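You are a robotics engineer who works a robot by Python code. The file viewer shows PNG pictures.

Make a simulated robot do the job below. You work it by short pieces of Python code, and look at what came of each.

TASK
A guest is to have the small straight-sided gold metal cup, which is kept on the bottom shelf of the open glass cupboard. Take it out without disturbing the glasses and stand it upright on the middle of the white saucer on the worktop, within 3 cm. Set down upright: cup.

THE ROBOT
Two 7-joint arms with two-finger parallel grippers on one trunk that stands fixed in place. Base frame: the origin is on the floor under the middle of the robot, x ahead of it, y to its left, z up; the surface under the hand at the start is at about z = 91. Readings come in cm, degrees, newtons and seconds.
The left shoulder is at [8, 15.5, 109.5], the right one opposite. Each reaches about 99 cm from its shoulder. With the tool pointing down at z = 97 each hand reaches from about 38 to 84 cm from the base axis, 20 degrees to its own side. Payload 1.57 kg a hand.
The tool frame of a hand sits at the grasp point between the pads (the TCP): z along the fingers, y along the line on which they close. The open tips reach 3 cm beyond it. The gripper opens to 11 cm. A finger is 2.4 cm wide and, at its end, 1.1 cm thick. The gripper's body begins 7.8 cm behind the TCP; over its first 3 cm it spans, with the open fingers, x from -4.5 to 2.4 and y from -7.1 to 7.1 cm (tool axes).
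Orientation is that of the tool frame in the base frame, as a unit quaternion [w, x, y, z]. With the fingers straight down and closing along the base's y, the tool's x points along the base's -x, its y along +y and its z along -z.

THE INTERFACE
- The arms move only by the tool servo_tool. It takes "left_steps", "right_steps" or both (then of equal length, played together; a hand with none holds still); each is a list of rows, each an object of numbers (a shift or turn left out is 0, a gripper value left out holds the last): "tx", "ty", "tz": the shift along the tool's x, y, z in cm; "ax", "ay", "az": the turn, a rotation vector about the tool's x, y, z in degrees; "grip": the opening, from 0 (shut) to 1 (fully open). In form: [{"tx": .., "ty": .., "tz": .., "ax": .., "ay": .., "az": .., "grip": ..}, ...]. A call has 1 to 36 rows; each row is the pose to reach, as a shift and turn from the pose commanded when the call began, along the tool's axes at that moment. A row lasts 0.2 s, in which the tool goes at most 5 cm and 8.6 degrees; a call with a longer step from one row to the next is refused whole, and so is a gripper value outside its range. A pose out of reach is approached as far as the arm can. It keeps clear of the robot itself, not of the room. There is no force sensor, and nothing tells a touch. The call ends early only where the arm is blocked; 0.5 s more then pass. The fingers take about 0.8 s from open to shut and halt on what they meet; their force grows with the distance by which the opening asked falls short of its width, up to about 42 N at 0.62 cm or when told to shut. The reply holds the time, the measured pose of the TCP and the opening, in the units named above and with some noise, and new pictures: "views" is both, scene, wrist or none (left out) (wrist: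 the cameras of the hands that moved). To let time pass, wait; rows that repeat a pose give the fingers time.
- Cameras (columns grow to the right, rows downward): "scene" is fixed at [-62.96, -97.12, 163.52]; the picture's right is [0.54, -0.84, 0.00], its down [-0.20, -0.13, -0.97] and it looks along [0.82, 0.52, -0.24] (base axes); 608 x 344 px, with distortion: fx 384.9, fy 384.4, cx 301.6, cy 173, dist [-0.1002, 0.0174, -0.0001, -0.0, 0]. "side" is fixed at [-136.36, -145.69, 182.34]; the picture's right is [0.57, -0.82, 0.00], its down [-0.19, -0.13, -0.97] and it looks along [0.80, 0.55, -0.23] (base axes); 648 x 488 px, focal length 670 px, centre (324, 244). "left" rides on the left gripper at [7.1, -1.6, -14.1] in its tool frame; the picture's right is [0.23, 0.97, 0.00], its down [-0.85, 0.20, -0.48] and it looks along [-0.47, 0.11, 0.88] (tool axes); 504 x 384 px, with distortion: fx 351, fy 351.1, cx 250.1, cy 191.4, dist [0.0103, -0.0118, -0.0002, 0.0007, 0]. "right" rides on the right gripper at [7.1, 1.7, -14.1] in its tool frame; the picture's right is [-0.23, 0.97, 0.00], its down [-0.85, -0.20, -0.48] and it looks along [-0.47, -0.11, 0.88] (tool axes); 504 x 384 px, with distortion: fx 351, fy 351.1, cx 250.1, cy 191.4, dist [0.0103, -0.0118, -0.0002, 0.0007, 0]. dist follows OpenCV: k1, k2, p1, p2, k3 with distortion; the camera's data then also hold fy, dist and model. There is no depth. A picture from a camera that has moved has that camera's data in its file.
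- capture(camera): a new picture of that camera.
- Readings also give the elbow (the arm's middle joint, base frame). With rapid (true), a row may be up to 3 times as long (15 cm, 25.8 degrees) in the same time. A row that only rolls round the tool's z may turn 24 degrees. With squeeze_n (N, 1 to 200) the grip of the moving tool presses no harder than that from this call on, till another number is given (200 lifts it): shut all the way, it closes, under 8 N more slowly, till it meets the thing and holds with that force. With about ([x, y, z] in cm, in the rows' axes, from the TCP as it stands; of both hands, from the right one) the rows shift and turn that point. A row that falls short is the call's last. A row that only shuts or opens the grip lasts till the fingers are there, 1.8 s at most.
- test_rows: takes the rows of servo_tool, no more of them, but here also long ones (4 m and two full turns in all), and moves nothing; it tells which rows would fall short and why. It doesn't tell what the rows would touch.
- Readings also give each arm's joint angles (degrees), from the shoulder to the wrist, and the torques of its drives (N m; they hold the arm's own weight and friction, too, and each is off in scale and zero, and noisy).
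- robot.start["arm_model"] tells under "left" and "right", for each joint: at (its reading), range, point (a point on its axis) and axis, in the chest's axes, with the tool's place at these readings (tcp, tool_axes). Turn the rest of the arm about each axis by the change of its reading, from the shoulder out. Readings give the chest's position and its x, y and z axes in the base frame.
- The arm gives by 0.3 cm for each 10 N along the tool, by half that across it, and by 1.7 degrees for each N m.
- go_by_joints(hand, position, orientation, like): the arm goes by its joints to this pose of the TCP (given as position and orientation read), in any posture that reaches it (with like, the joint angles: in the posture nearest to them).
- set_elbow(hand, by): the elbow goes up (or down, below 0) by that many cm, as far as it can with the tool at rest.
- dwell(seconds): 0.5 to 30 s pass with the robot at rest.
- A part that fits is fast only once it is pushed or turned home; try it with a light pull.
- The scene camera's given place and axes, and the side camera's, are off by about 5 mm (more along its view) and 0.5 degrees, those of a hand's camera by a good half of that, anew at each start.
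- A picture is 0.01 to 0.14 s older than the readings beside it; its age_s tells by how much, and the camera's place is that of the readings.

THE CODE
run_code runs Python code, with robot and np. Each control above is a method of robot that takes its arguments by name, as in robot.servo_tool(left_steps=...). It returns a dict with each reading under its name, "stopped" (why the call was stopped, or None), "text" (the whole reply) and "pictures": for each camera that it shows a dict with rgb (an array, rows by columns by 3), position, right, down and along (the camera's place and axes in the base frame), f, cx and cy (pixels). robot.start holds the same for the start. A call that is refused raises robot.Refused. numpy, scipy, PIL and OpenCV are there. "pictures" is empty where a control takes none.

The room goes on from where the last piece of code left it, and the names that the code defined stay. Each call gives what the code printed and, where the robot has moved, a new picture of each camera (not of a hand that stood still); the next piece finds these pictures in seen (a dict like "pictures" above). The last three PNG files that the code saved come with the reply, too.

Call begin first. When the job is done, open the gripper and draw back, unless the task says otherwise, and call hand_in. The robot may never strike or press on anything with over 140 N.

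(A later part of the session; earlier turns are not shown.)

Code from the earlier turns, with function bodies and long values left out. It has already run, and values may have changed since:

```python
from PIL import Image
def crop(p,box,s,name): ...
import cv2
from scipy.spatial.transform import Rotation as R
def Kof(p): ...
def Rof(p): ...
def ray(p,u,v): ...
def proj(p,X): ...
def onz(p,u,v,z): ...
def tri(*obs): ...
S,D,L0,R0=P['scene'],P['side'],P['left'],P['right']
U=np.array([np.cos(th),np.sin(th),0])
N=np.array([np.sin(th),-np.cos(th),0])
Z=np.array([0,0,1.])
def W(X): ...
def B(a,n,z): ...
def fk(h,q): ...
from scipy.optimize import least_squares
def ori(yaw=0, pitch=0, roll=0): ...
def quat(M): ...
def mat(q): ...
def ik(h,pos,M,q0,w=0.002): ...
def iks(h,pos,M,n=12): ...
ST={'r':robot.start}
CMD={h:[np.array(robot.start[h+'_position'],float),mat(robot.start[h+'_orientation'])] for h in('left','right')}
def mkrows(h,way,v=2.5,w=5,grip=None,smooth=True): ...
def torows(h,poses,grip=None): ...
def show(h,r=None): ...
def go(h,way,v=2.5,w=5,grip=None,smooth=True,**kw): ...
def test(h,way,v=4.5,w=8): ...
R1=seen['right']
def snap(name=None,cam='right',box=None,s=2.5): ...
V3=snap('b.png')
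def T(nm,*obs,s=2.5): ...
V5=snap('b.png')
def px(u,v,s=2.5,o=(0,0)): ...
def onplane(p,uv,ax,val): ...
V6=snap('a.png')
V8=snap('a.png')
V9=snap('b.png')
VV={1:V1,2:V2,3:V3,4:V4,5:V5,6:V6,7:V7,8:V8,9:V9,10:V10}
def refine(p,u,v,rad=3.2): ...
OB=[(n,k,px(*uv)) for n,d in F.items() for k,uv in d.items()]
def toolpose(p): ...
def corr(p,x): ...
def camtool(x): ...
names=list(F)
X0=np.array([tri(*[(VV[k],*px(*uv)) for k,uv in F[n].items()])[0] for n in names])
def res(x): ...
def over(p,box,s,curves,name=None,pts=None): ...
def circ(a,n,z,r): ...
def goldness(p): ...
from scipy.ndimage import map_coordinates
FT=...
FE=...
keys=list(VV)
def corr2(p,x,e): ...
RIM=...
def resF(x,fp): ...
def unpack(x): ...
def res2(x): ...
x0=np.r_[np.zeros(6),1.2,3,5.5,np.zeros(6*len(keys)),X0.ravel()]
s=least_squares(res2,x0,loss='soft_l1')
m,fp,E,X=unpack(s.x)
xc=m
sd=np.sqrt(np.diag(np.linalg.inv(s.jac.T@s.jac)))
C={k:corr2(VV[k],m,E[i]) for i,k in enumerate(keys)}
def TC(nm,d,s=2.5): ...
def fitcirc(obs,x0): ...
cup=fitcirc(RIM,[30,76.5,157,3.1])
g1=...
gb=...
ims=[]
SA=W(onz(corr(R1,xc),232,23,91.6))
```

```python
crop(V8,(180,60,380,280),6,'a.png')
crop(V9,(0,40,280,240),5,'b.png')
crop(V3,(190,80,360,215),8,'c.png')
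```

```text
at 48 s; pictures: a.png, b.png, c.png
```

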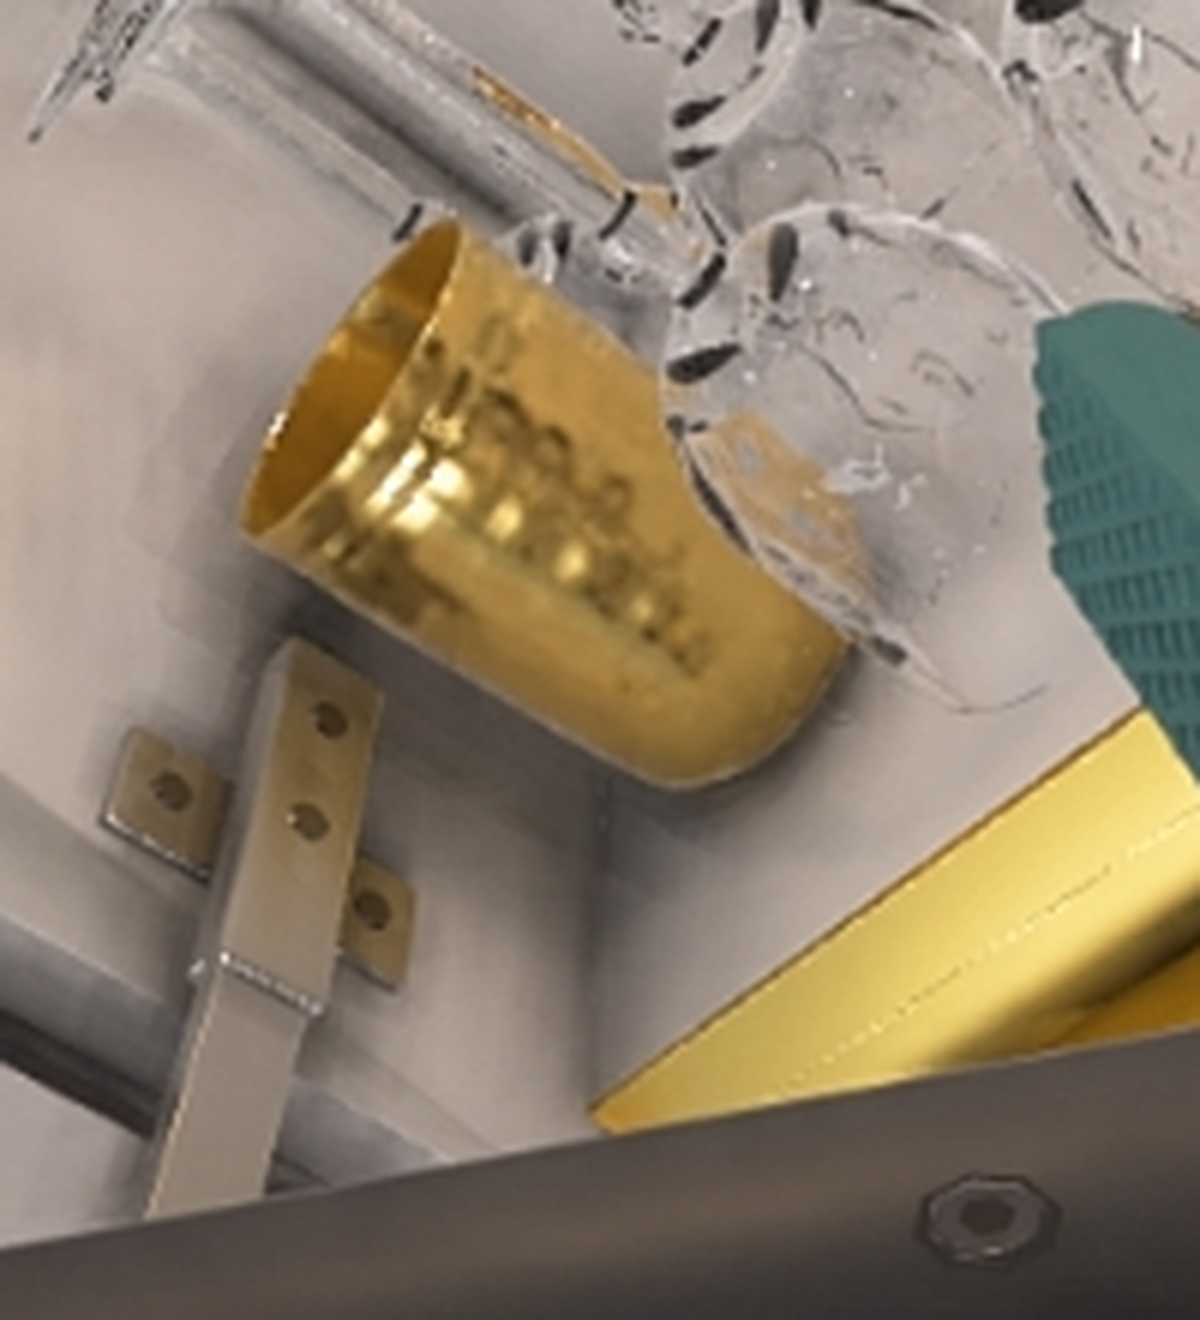

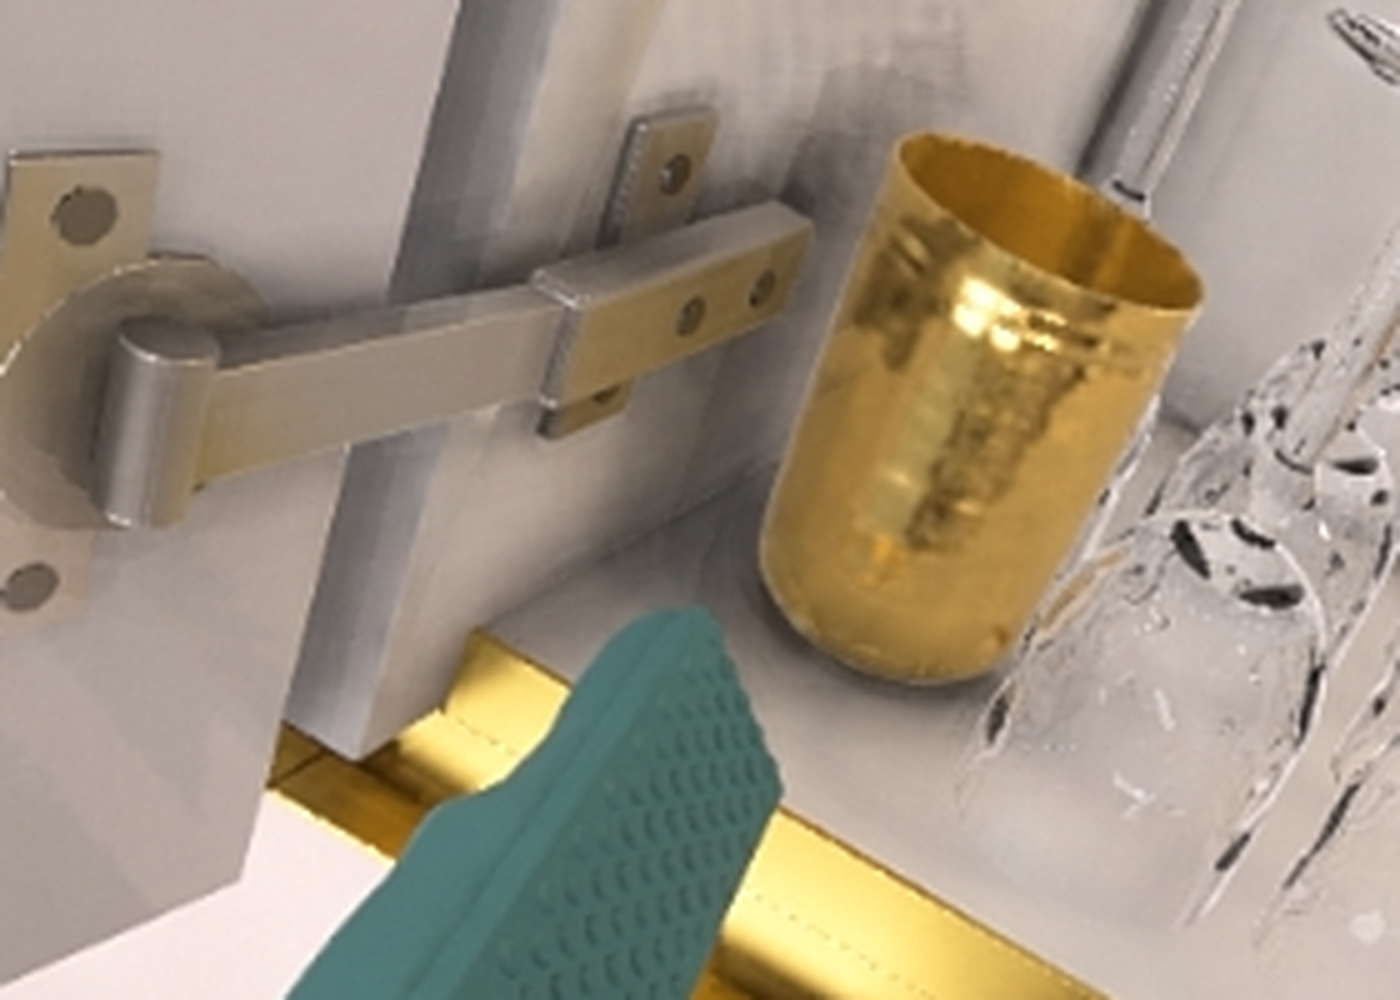

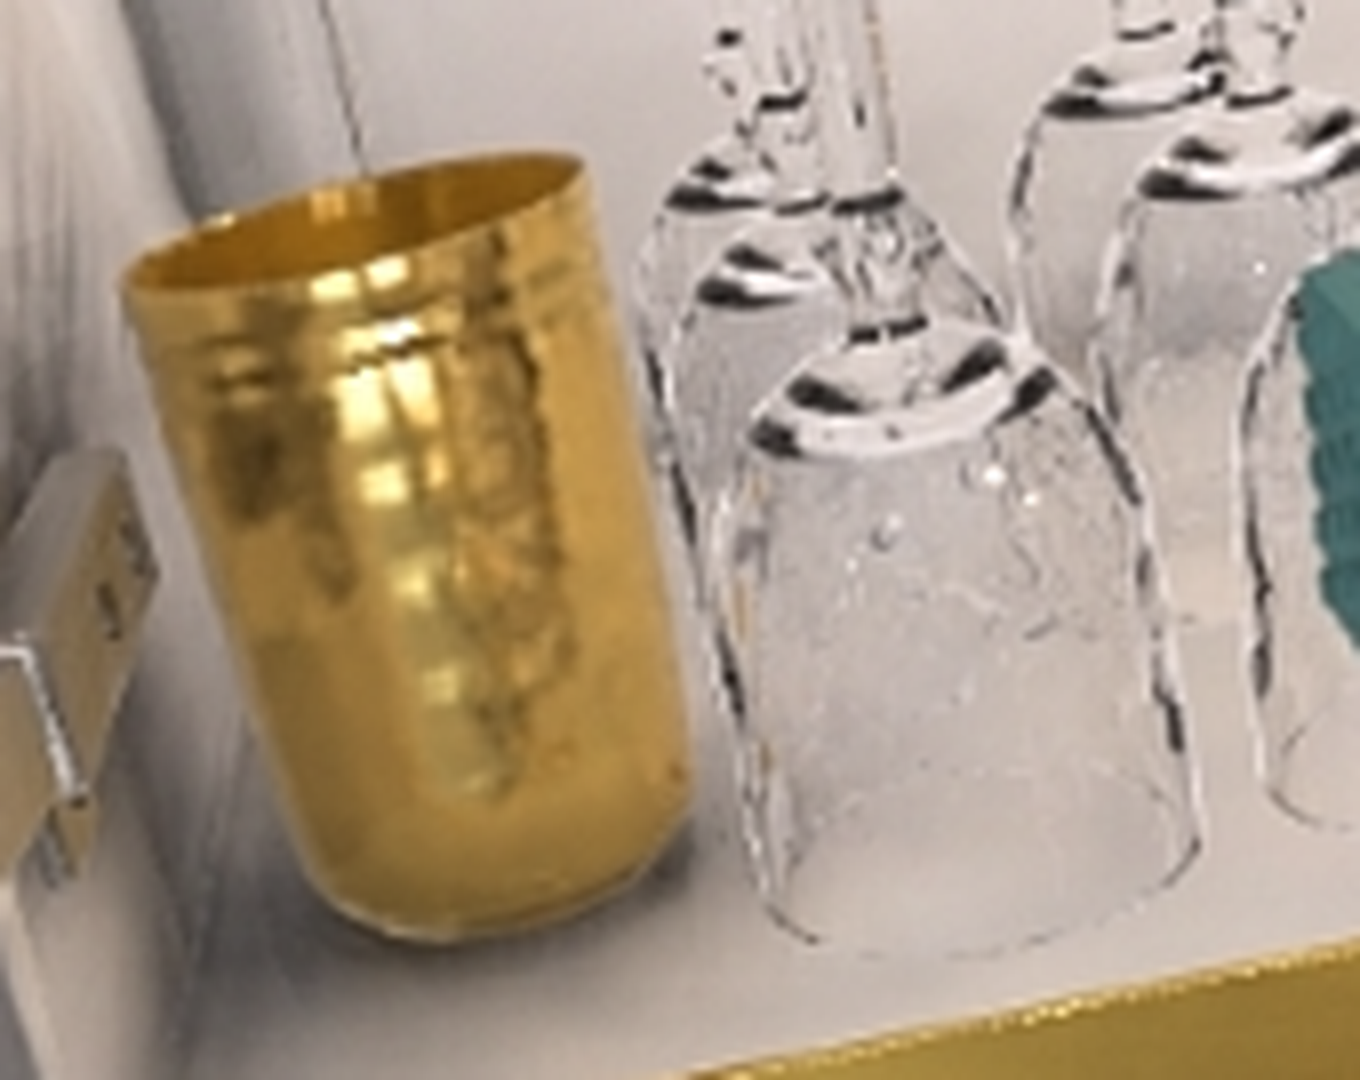

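```python
def prof(p,uv,c):
    o,r=ray(p,*uv);o=W(o);r=W(r);t=((c[0]-o[0])*r[0]+(c[1]-o[1])*r[1])/(r[0]**2+r[1]**2);X=o+t*r
    return round(X[2],2),round(float(np.hypot(X[0]-c[0],X[1]-c[1])),2)
o3=(190,80)
print('cupL',[prof(C[3],px(*u,8,o3),cup) for u in[(120,285),(148,400),(205,570),(262,740),(300,850),(330,905)]])
print('cupR',[prof(C[3],px(*u,8,o3),cup) for u in[(587,160),(615,290),(655,490),(688,690),(695,790)]])
print('glL',[prof(C[3],px(*u,8,o3),g1) for u in[(815,230),(828,290),(790,385),(745,435),(712,520),(712,610),(735,750),(765,905)]])
print('glR',[prof(C[3],px(*u,8,o3),g1) for u in[(875,10),(897,170),(925,230),(1060,370),(1135,480),(1170,630),(1203,840)]])
def TR(nm,*o):
    X,e=tri(*o);print(nm,W(X),e)
o8=(180,60);o9=(0,40)
TR('hinge rear top in',(C[8],*px(292,637,6,o8)),(C[9],*px(815,224,5,o9)),(C[3],*px(120,450,8,o3)))
TR('hinge rear bot in',(C[8],*px(382,692,6,o8)),(C[9],*px(790,312,5,o9)),(C[3],*px(160,578,8,o3)))
TR('hinge front top in',(C[8],*px(224,958,6,o8)),(C[9],*px(580,302,5,o9)),(C[3],*px(25,652,8,o3)))
TR('plate top rear',(C[8],*px(135,728,6,o8)),(C[9],*px(719,110,5,o9)))
TR('plate top front',(C[8],*px(106,822,6,o8)),(C[9],*px(638,121,5,o9)))
TR('panel front bottom',(C[9],*px(358,757,5,o9)),(C[5],*px(410,675)),(C[3],*px(524,648)))
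TR('knuckle top',(C[9],*px(168,342,5,o9)),(C[5],*px(254,562)),(C[1],*px(115,497)))
TR('door glass corner',(C[3],*px(118,563)),(C[3],*px(118,563)),(D,*px(229,862,5,(300,0))))
# wall/shelf junction and panel front edge
for k,uv in [(3,(545,480)),(7,(490,490)),(10,(548,520))]:
    print(W(onz(C[k],*px(*uv),147.9)))
print('door bottom',W(onz(C[9],*px(243,880,5,o9),144.6)),W(onz(C[9],*px(0,985,5,o9),144.6)))
```

```text
cupL [(np.float64(157.07), 3.06), (np.float64(155.57), 3.12), (np.float64(153.21), 3.01), (np.float64(150.72), 2.9), (np.float64(149.03), 2.81), (np.float64(148.12), 2.61)]
cupR [(np.float64(157.15), 3.06), (np.float64(155.47), 3.07), (np.float64(152.78), 3.03), (np.float64(149.93), 2.9), (np.float64(148.47), 2.7)]
glL [(np.float64(156.23), 0.65), (np.float64(155.5), 0.62), (np.float64(154.48), 1.27), (np.float64(154.01), 1.91), (np.float64(153.07), 2.5), (np.float64(151.95), 2.73), (np.float64(150.07), 2.81), (np.float64(147.88), 2.84)]
glR [(np.float64(158.52), 0.46), (np.float64(156.7), 0.4), (np.float64(155.96), 0.6), (np.float64(154.02), 1.88), (np.float64(152.54), 2.55), (np.float64(150.58), 2.71), (np.float64(147.72), 2.74)]
hinge rear top in [ 33.18  73.84 155.52] [0.04 0.04 0.07]
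hinge rear bot in [ 33.11  73.85 153.79] [0.06 0.08 0.03]
hinge front top in [ 33.23  66.82 155.33] [0.04 0.08 0.07]
plate top rear [ 34.12  70.99 157.38] [0.04 0.04]
plate top front [ 34.3   69.05 157.29] [0.02 0.02]
panel front bottom [ 34.56  66.89 145.9 ] [0.05 0.06 0.03]
knuckle top [ 34.09  60.51 155.57] [0.03 0.02 0.01]
door glass corner [ 40.69  58.04 154.8 ] [1.08 1.08 2.17]
[ 34.25  77.46 147.9 ]
[ 34.54  74.67 147.9 ]
[ 34.28  74.21 147.9 ]
door bottom [ 34.51  64.66 144.6 ] [ 35.11  60.83 144.6 ]
at 48 s; pictures: none, as the robot has not moved
```

```python
CUP=np.array([29.94,76.29,157.12]);CR=3.06
def gpts(w):
    P_=[];lab=[]
    def box(x,y,z,l,st=0.2):
        g=[np.linspace(a,b,max(2,int(abs(b-a)/st)+1)) for a,b in(x,y,z)];G=np.stack(np.meshgrid(*g,indexing='ij'),-1)
        msk=np.ones(G.shape[:3],bool);msk[1:-1,1:-1,1:-1]=False;G=G[msk];P_.append(G);lab.extend([l]*len(G))
    for sg,l in((-1,'fL'),(1,'fR')):
        box((-1.2,1.2),(sg*w/2,sg*(w/2+1.1)),(-0.9,2.7),l);box((-1.2,1.2),(sg*w/2,sg*(w/2+.7)),(2.7,3),l);box((-1.2,1.2),(sg*w/2,sg*(w/2+1.55)),(-7.8,-0.9),l)
    box((-2.4,2.4),(-5.7,5.7),(-13,-7.8),'rail',.4);box((-4.5,-2.4),(-5.7,5.7),(-13,-9),'block',.4);box((5,9.5),(-1,4.5),(-16.5,-12.5),'cam',.5)
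    return np.vstack(P_),np.array(lab)
def sdbox(Pw,lo,hi):
    d=np.maximum(np.array(lo)-Pw,Pw-np.array(hi));return np.linalg.norm(np.maximum(d,0),axis=1)+np.minimum(d.max(1),0)
GP=np.array([(147.8,2.82),(150,2.8),(152,2.72),(153,2.5),(154,1.9),(154.6,1.1),(155.1,.5),(155.5,.65),(156.2,.68),(156.6,.42),(158.5,.45),(161.3,.55),(162.3,.9),(162.6,1.8),(162.8,2.8),(163.1,2.8)])
zz=np.arange(147.8,163.1,.04);GPd=np.c_[zz,np.interp(zz,GP[:,0],GP[:,1])]
from scipy.spatial import cKDTree
kt=cKDTree(GPd)
def sdglass(Pw,c):
    r=np.hypot(Pw[:,0]-c[0],Pw[:,1]-c[1]);d=kt.query(np.c_[Pw[:,2],r])[0]
    return np.where((Pw[:,2]<163.1)&(r<np.interp(Pw[:,2],GP[:,0],GP[:,1])),-d,d)
OBS={'wall':lambda p:34.48-p[:,0],'hinge':lambda p:np.minimum(sdbox(p,(33.08,60,153.7),(35,73.9,155.6)),sdbox(p,(34.05,69,152),(35,71,157.4))),
'g1':lambda p:sdglass(p,g1),'g1b':lambda p:sdglass(p,(23.8,79.6)),'gb':lambda p:sdglass(p,gb),'shelf':lambda p:sdbox(p,(-20,67.9,170.1),(35,95,171))}
def toW(X): return np.c_[X@U,X@N,X[:,2]]
def clear(pos,M,w,cuppts=None):
    G,lab=gpts(w)
    if cuppts is not None: G=np.vstack([G,cuppts]);lab=np.r_[lab,['cup']*len(cuppts)]
    Pw=toW(G@M.T+pos);out=[]
    for n,f in OBS.items():
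        d=f(Pw)
        for l in np.unique(lab):
            v=d[lab==l].min()
            if v<1.2: out.append(f'{l}-{n} {v:.2f}')
    return out
def grasp(yaw,pitch,xc_=0.25,zc=2.0,dy=0.0):
    M=ori(yaw,pitch,0);return B(*CUP)-M@np.array([xc_,-dy,zc]),M
for yaw in(8,10,12):
    for pitch in(16,20):
        p,M=grasp(yaw,pitch,dy=.07);print(yaw,pitch,W(p),clear(p,M,6.56))
```

```text
8 16 [ 29.59  74.33 157.43] ['block-wall 0.54', 'fL-wall 0.14', 'rail-wall 0.19', 'block-hinge -0.01', 'fL-hinge 0.05', 'fR-g1 0.35']
8 20 [ 29.6   74.35 157.57] ['block-wall 0.53', 'fL-wall 0.14', 'rail-wall 0.14', 'block-hinge 0.82', 'fL-hinge 0.06', 'fR-g1 0.34']
10 16 [ 29.53  74.34 157.43] ['block-wall 0.96', 'fL-wall 0.13', 'rail-wall 0.53', 'block-hinge -0.01', 'fL-hinge 0.21', 'fR-g1 0.22']
10 20 [ 29.53  74.37 157.57] ['block-wall 0.95', 'fL-wall 0.12', 'rail-wall 0.47', 'block-hinge 0.82', 'fL-hinge 0.21', 'fR-g1 0.21', 'cam-shelf 1.12']
12 16 [ 29.46  74.36 157.43] ['fL-wall 0.13', 'rail-wall 0.87', 'block-hinge 0.10', 'fL-hinge 0.36', 'fR-g1 0.08']
12 20 [ 29.46  74.38 157.57] ['fL-wall 0.12', 'rail-wall 0.79', 'block-hinge 0.83', 'fL-hinge 0.36', 'fR-g1 0.07', 'cam-shelf 0.89']
at 48 s; pictures: none, as the robot has not moved
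```

```python
PG,MG=grasp(9.5,19,dy=.07);print(W(PG),clear(PG,MG,6.56))
for b in(9,7,5,3,1.5): print(b,clear(PG-MG[:,2]*b,MG,6.56))
test('right',[(PG-MG[:,2]*9,MG),(PG,MG),(PG+Z*1.5,MG),(PG+Z*3-N*15,MG)])
go('right',[(B(27,61,161),None)],grip=0.597)
go('right',[(PG-MG[:,2]*9,MG)],v=1.5,w=3)
def look(name='a.png',box=(130,30,400,290),s=5,extra=[]):
    p=corr(robot.capture(camera='right')['pictures']['right'],xc)
    over(p,box,s,[(circ(*CUP,CR),'red'),(circ(*g1),'blue'),(circ(g1[0],g1[1],156.1,.66),'blue'),(circ(*gb),'blue'),(np.array([B(33.1,66.8,155.5),B(33.1,73.85,155.5),B(33.1,73.85,153.8)]),'lime')]+extra,name)
    return p
A1=look()
```

```text
[ 29.55  74.36 157.53] ['block-wall 0.85', 'fL-wall 0.13', 'rail-wall 0.40', 'block-hinge 0.61', 'fL-hinge 0.17', 'fR-g1 0.24']
9 []
7 ['fL-hinge 1.00']
5 ['fL-wall 0.91', 'rail-wall 1.18', 'fL-hinge 0.62', 'fR-g1 0.69']
3 ['fL-wall 0.60', 'rail-wall 0.87', 'fL-hinge 0.49', 'fR-g1 0.69']
1.5 ['block-wall 1.08', 'fL-wall 0.36', 'rail-wall 0.64', 'block-hinge 1.10', 'fL-hinge 0.17', 'fR-g1 0.24']
every row is in reach
0 [  39.   13.   75.   66.  -89.   73. -121.] 0.0 tcp [ 28.  63. 159.] elb [ -4.  30. 147.] wr [ 24.  40. 165.]
3 [  19.   30.   67.   36.  -97.   76. -140.] 0.0 tcp [ 30.  74. 158.] elb [  4.  38. 142.] wr [ 26.  52. 165.]
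6 [  20.   23.   69.   45.  -95.   82. -134.] 0.0 tcp [ 30.  67. 160.] elb [  2.  34. 144.] wr [ 26.  44. 168.]
8 [  21.   17.   71.   54.  -91.   87. -128.] 0.0 tcp [ 30.  59. 161.] elb [ -0.  31. 146.] wr [ 26.  37. 168.]
right t 49.0 W [ 26.97  61.04 161.18] err [-0.03  0.04  0.18] rot err [-0.   -0.13 -0.05] w 6.62 q [51.5, 5.5, 81.1, 72.9, -89.4, 67.0, -114.5] tq [-1.73, -8.88, 3.24, -6.45, -1.49, -0.63, 0.07] stopped None
right t 51.6 W [ 27.94  66.06 160.54] err [-0.2   0.1   0.08] rot err [-0.06  0.16 -0.29] w 6.62 q [23.9, 21.8, 73.2, 47.2, -94.3, 83.0, -134.7] tq [-3.21, -14.94, 4.22, -4.07, -1.17, -0.76, -0.04] stopped None
at 52 s; pictures: scene, right, side, a.png
```

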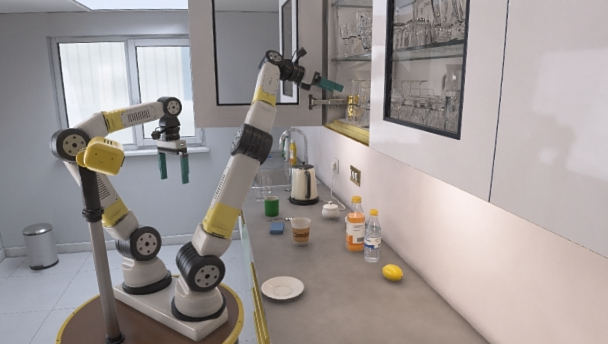

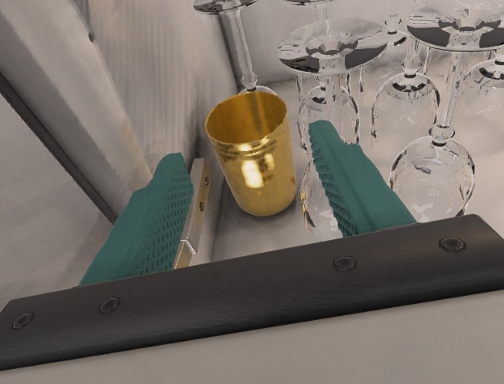

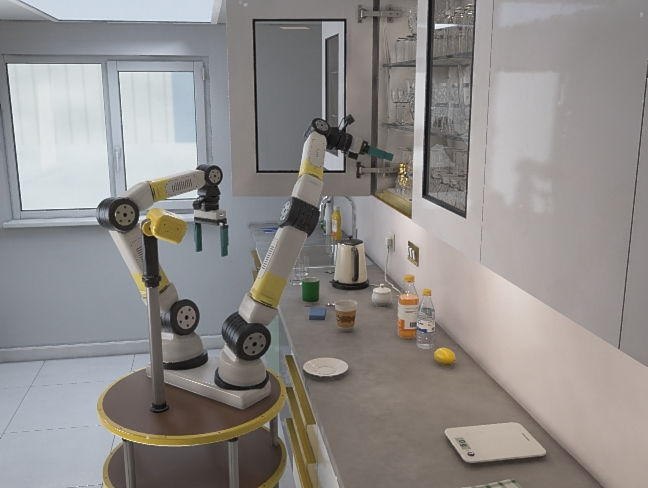

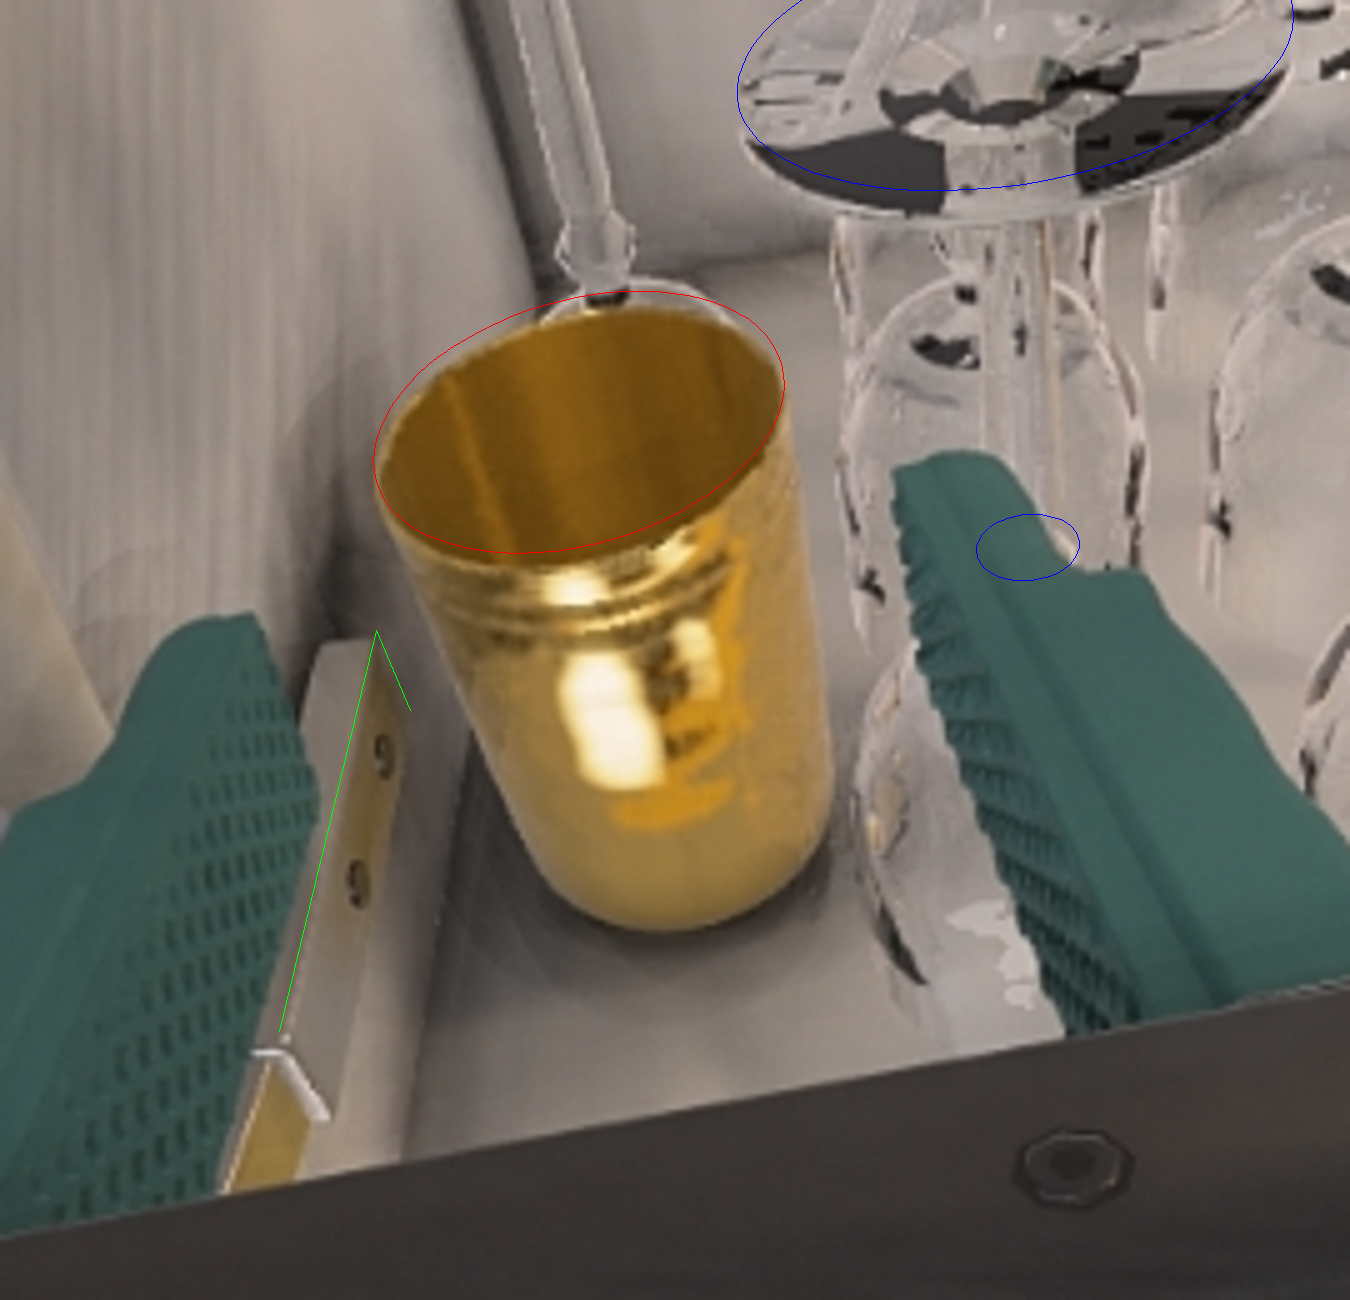

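```python
CTC=camtool(xc)
def rimfit(p,c0,M,draw=None,rin=2.97,sr=0.04,sp=0.3,skip=None):
    # c0: predicted rim centre in tool frame
    e1,e2=M.T@U,M.T@N;f=p['rgb'].astype(float)
    G=cv2.GaussianBlur(f[...,2]*1.0+0.5*f[...,1],(0,0),0.6);green=(f[...,1]>f[...,0]+8)
    green=cv2.dilate(green.astype(np.uint8),np.ones((5,5)))>0
    x=np.r_[c0,rin];t=np.linspace(0,2*np.pi,72,endpoint=False)
    def cir(x,t): return x[:3]+x[3]*(np.outer(np.cos(t),e1)+np.outer(np.sin(t),e2))
    for rg in(6,3,2):
        uv=proj(CTC,cir(x,t));tg=proj(CTC,cir(x,t+.01))-uv;nr=np.c_[tg[:,1],-tg[:,0]];nr/=np.linalg.norm(nr,axis=1)[:,None]
        nr*=np.sign(((uv-uv.mean(0))*nr).sum(1))[:,None];ss=np.arange(-rg,rg+.01,.1);Q=[];I=[]
        for i in range(len(t)):
            L=uv[i]+np.outer(ss,nr[i]);g=np.gradient(map_coordinates(G,[L[:,1],L[:,0]],order=3,mode='nearest'));j=g.argmax()
            if 2<j<len(ss)-3 and g[j]>0.8 and not green[int(np.clip(L[j,1],0,383)),int(L[j,0])]: Q.append(L[j]);I.append(i)
        Q=np.array(Q);I=np.array(I)
        s=least_squares(lambda x:np.r_[((proj(CTC,cir(x,t[I]))-Q)*nr[I]).sum(1)/1.0,(x[:3]-c0)/sp,(x[3]-rin)/sr],x,loss='soft_l1',f_scale=1);x=s.x
    if draw:
        q=dict(CTC);q['rgb']=p['rgb'];over(q,(130,30,400,290),5,[(cir(x,np.linspace(0,2*np.pi,73)),'red')],draw,Q)
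    return x,len(I),np.std(s.fun[:-4])
def meanpose(n=4):
    ps=[];Rs=[]
    for i in range(n):
        r=robot.dwell(seconds=0.5);ps.append(r['right_position']);Rs.append(mat(r['right_orientation']));ST['r']=r
    return np.mean(ps,0),R.from_matrix(np.array(Rs)).mean().as_matrix(),np.std(ps,0)
pm,Mm,sdv=meanpose(6);print('mean err',W(pm-CMD['right'][0]),sdv,np.degrees(R.from_matrix(MG.T@Mm).as_rotvec()),ST['r']['right_width'])
A1=robot.capture(camera='right')['pictures']['right']
c0=Mm.T@(B(*CUP)-pm);print('pred',c0,'cmd pred',MG.T@(B(*CUP)-CMD['right'][0]));print(rimfit(A1,c0,Mm,'a.png'))
for k in(3,4,7,10):
    t,M=toolpose(VV[k]);t=t+E[keys.index(k)][:3];c=M.T@(B(*CUP)-t);print(k,c,rimfit(VV[k],c,M,sp=.1,sr=.3))
```

```text
mean err [-0.17  0.1   0.06] [0. 0. 0.] [-0.12  0.14 -0.2 ] 6.62
pred [ 0.15 -0.28 10.95] cmd pred [ 0.25 -0.07 11.  ]
(array([ 0.01, -0.18, 10.87,  2.98]), 71, np.float64(0.4009067097204766))
3 [-1.82 -1.96 21.27] (array([-1.83, -1.97, 21.27,  3.  ]), 71, np.float64(0.3180341944146071))
4 [-1.95 -6.77 21.28] (array([-1.99, -6.76, 21.27,  2.96]), 71, np.float64(0.2957171402289228))
7 [ 0.1  -2.89 15.75] (array([ 0.08, -2.89, 15.75,  3.01]), 72, np.float64(0.28458358632420383))
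10 [-0.12 -0.6  15.63] (array([-0.16, -0.61, 15.62,  2.99]), 71, np.float64(0.2502719818890956))
at 55 s; pictures: scene, side, a.png
```

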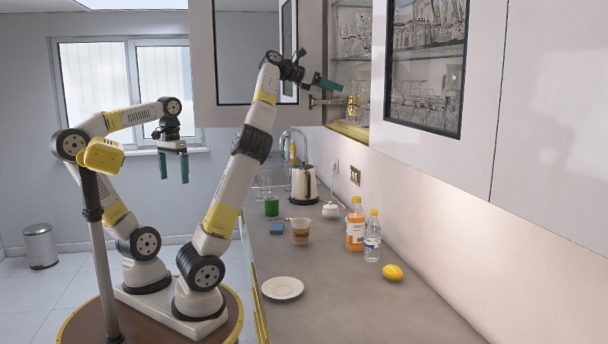

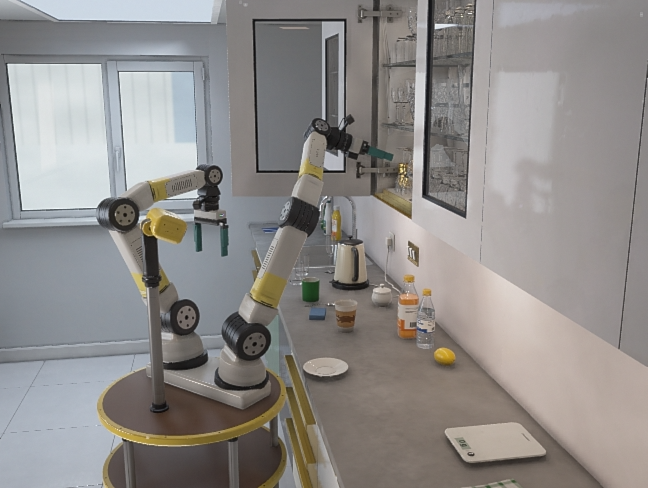

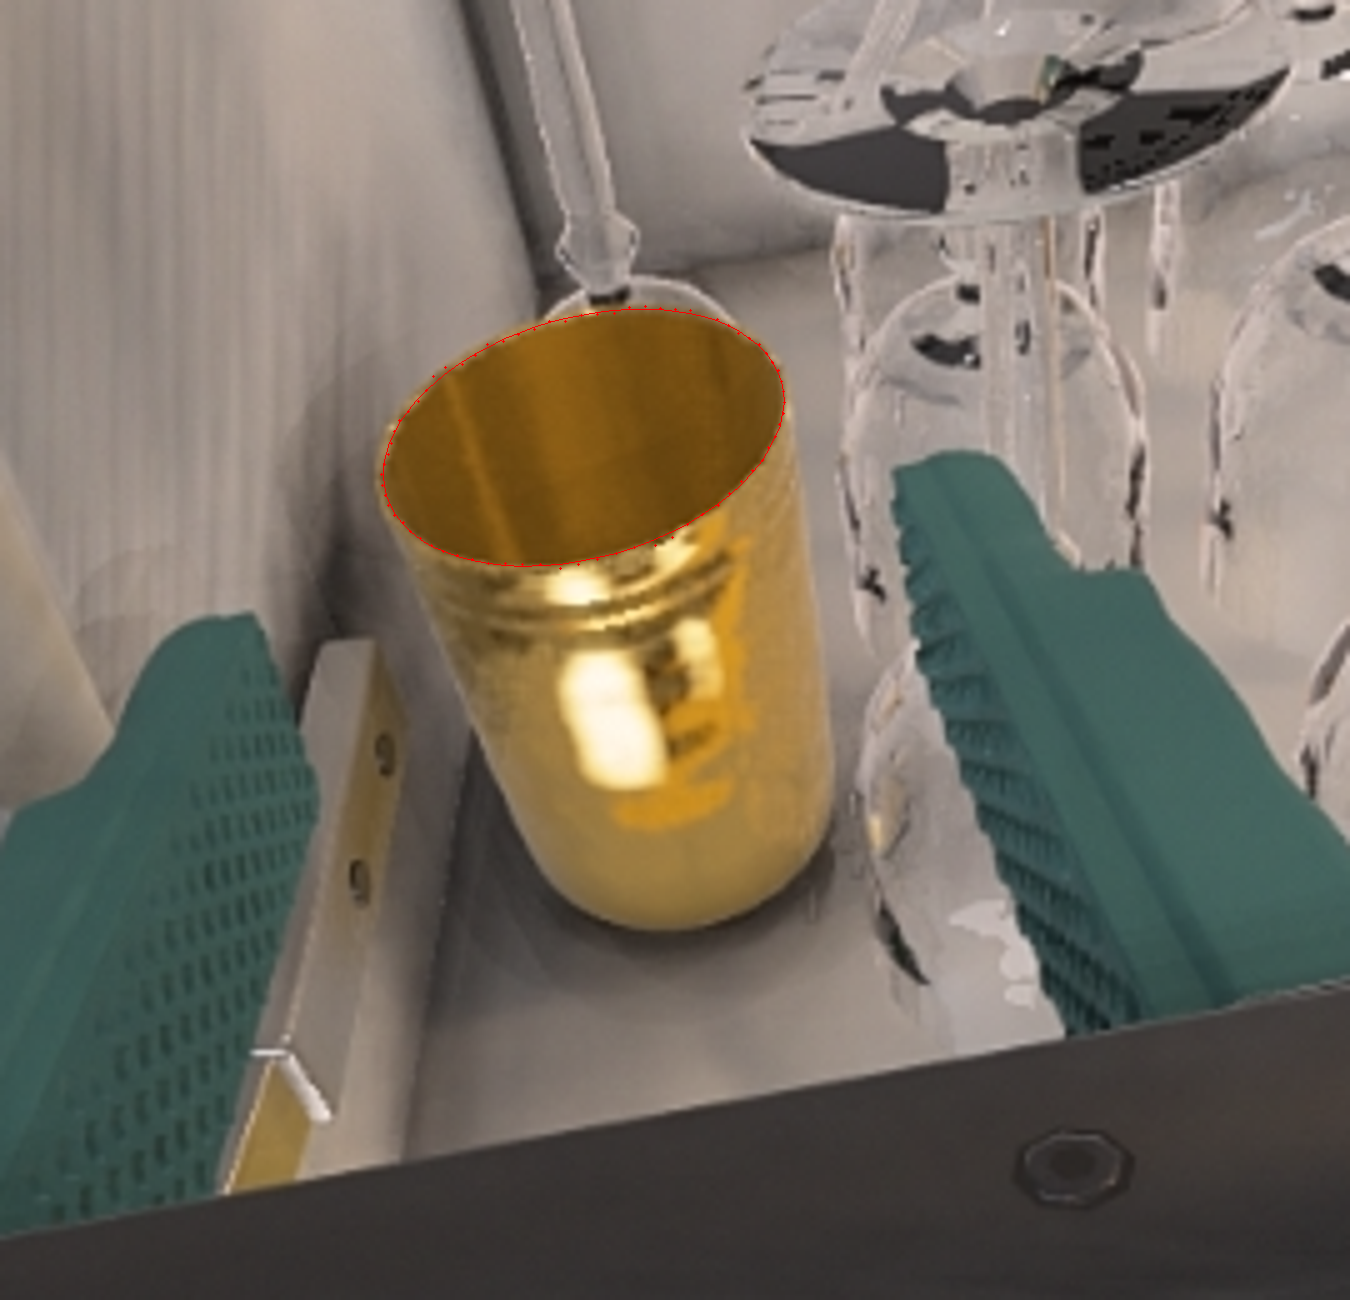

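```python
CT_={'c':np.array([0.01,-0.18,10.87])}
def step(target,name='a.png',v=0.5):
    d=CT_['c']-np.array(target,float)
    go('right',[(CMD['right'][0]+MG@d,MG)],v=v)
    robot.dwell(seconds=0.5)
    p=robot.capture(camera='right')['pictures']['right']
    x,n,sd=rimfit(p,np.array(target,float),MG,name,rin=2.985,sr=.02);CT_['c']=x[:3]
    pos=B(*CUP)-MG@x[:3]
    print('cup in tool',x,n,round(sd,2),'implied tcp-cmd',W(pos-CMD['right'][0]),clear(pos,MG,ST['r']['right_width']))
    return p
A2=step((0.2,-0.07,8.0),'a.png')
A3=step((0.2,-0.07,6.0),'b.png')
```

```text
right t 56.7 W [ 28.62  68.54 159.57] err [-0.06 -0.02  0.22] rot err [-0.12  0.14 -0.2 ] w 6.62 q [23.3, 24.0, 71.6, 45.6, -95.1, 80.8, -135.2] tq [-2.76, -16.39, 4.55, -3.81, -1.18, -0.88, 0.07] stopped None
cup in tool [ 0.21 -0.02  8.07  2.98] 72 0.59 implied tcp-cmd [-0.03  0.14  0.2 ] ['fL-wall 0.99', 'fL-hinge 0.70', 'fR-g1 1.02']
right t 58.9 W [ 28.9   70.44 158.79] err [-0.06 -0.06  0.1 ] rot err [-0.12  0.14 -0.2 ] w 6.62 q [22.6, 25.7, 70.5, 43.7, -95.6, 79.3, -136.1] tq [-2.44, -17.06, 4.33, -3.26, -1.12, -0.88, 0.05] stopped None
cup in tool [ 0.24 -0.07  6.06  2.98] 69 0.69 implied tcp-cmd [-0.04  0.07  0.18] ['fL-wall 0.73', 'rail-wall 1.03', 'fL-hinge 0.58', 'fR-g1 0.67']
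at 59 s; pictures: scene, right, side, a.png, b.png
```

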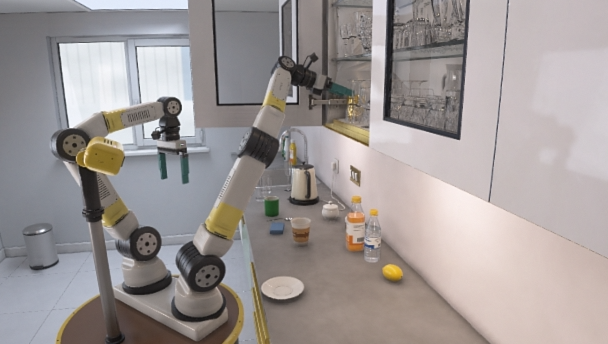

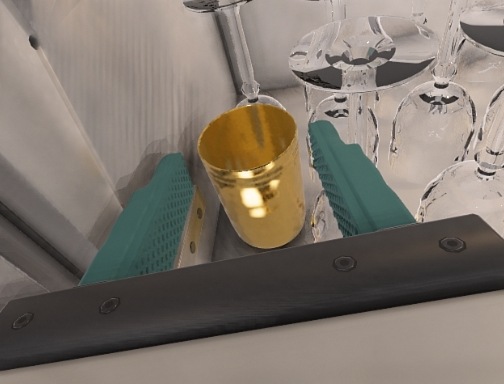

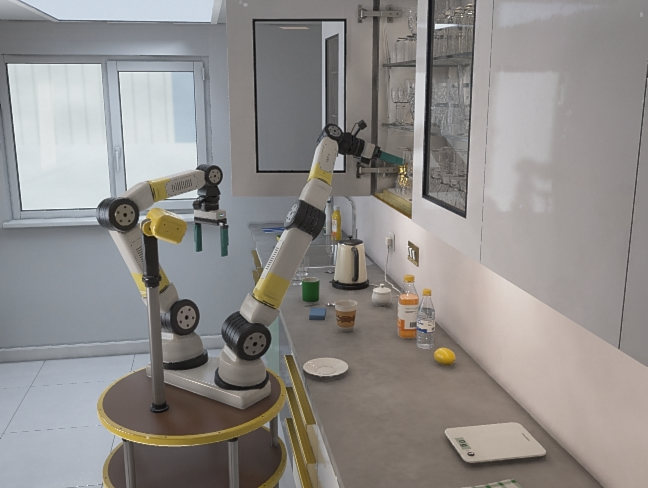

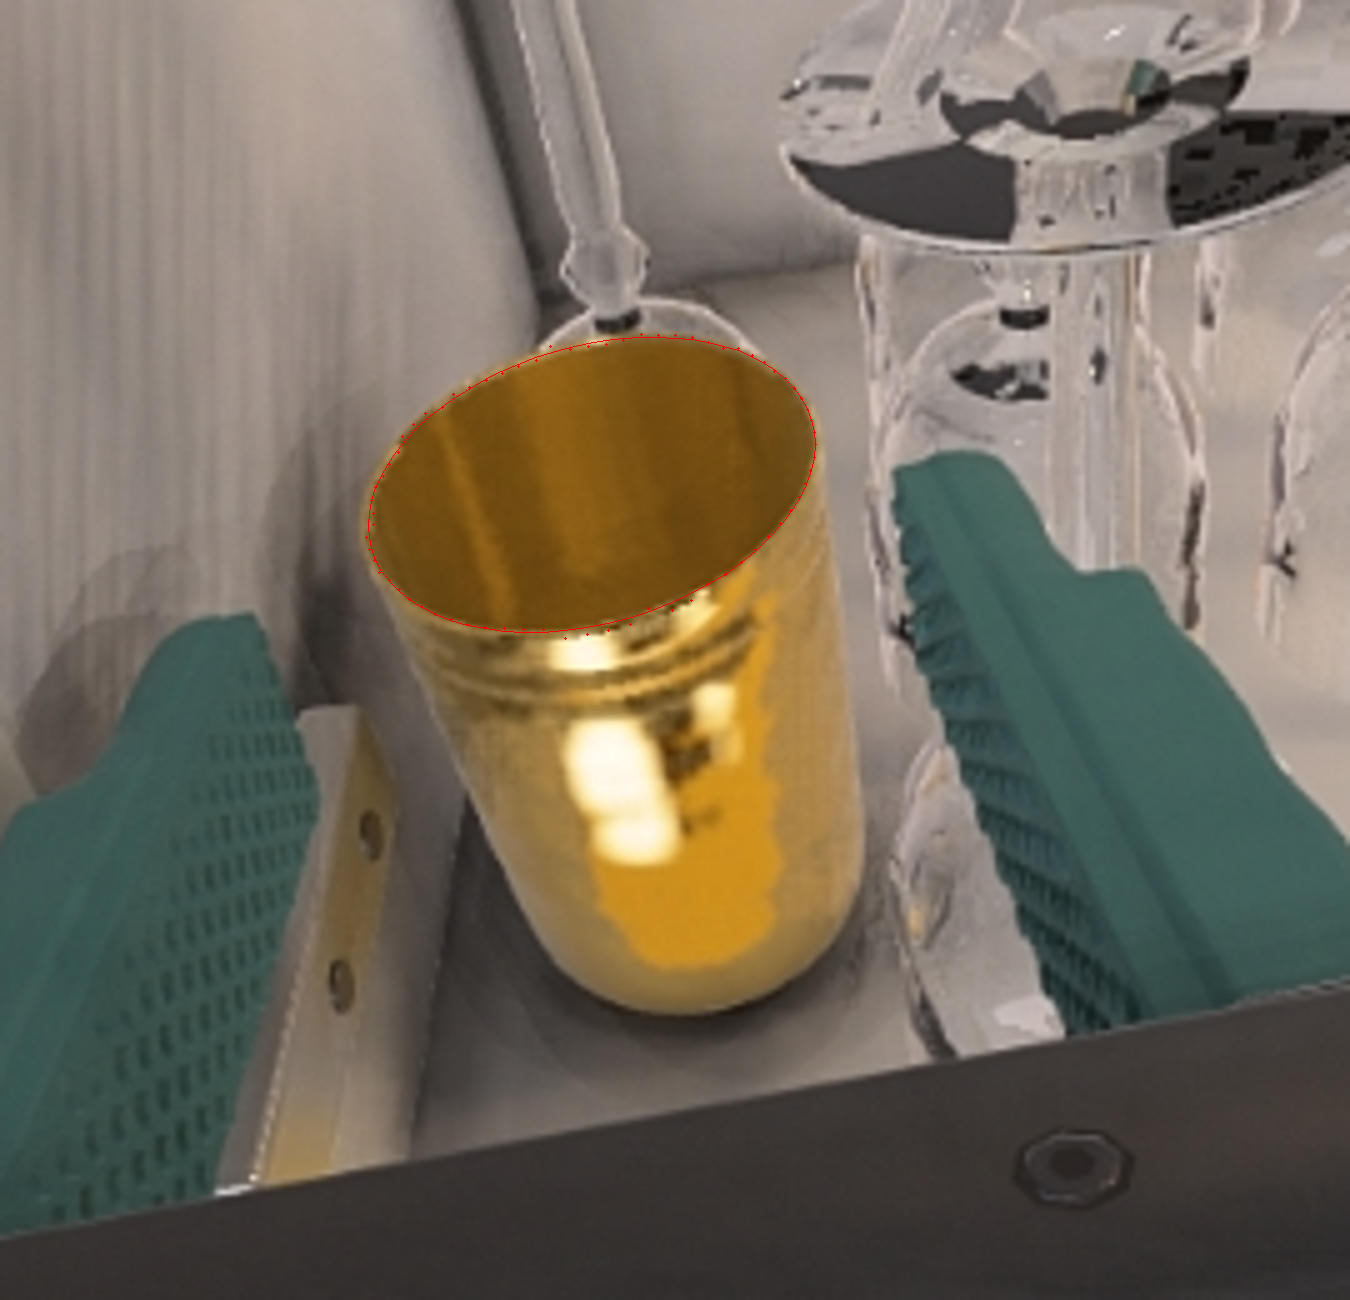

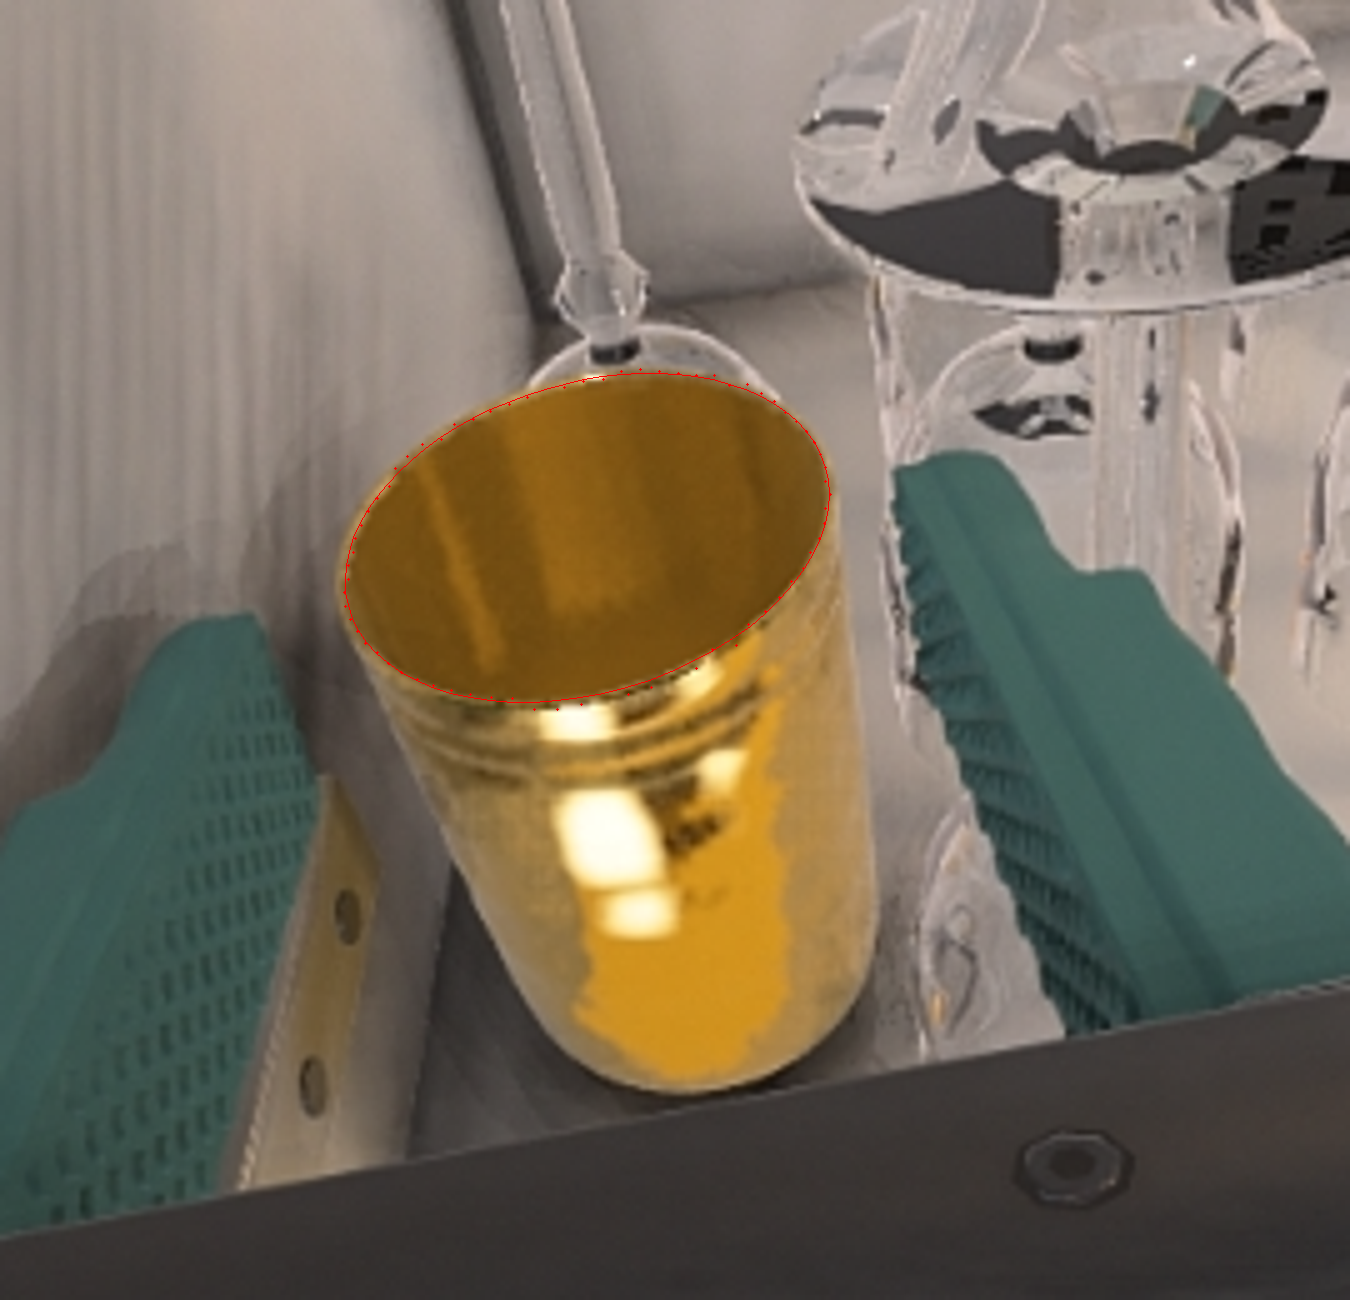

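```python
def stemcheck(p,uvs,s=5,o=(130,30)):
    pos=B(*CUP)-MG@CT_['c'];q=dict(p);q['position']=pos+MG@CTC['position']
    for k in('right','down','along'): q[k]=MG@CTC[k]
    print('stem edges (z,r about model axis)',[tuple(map(float,prof(q,px(*u,s,o),g1))) for u in uvs]);return q
stemcheck(A3,[(1095,450),(1178,450)])
A4=step((0.22,-0.04,4.3),'a.png')
```

```text
stem edges (z,r about model axis) [(159.52, 0.44), (159.46, 0.3)]
right t 61.0 W [ 29.22  72.17 158.32] err [-0.04  0.03  0.19] rot err [-0.12  0.14 -0.2 ] w 6.62 q [20.8, 27.7, 69.2, 40.4, -96.6, 78.1, -137.9] tq [-3.17, -17.4, 4.43, -3.49, -1.14, -0.89, -0.01] stopped None
cup in tool [ 0.08 -0.04  4.07  2.99] 70 0.87 implied tcp-cmd [0.01 0.33 0.24] ['block-wall 1.13', 'fL-wall 0.38', 'rail-wall 0.68', 'fL-hinge 0.23', 'fR-g1 0.40']
at 62 s; pictures: scene, right, side, a.png
```

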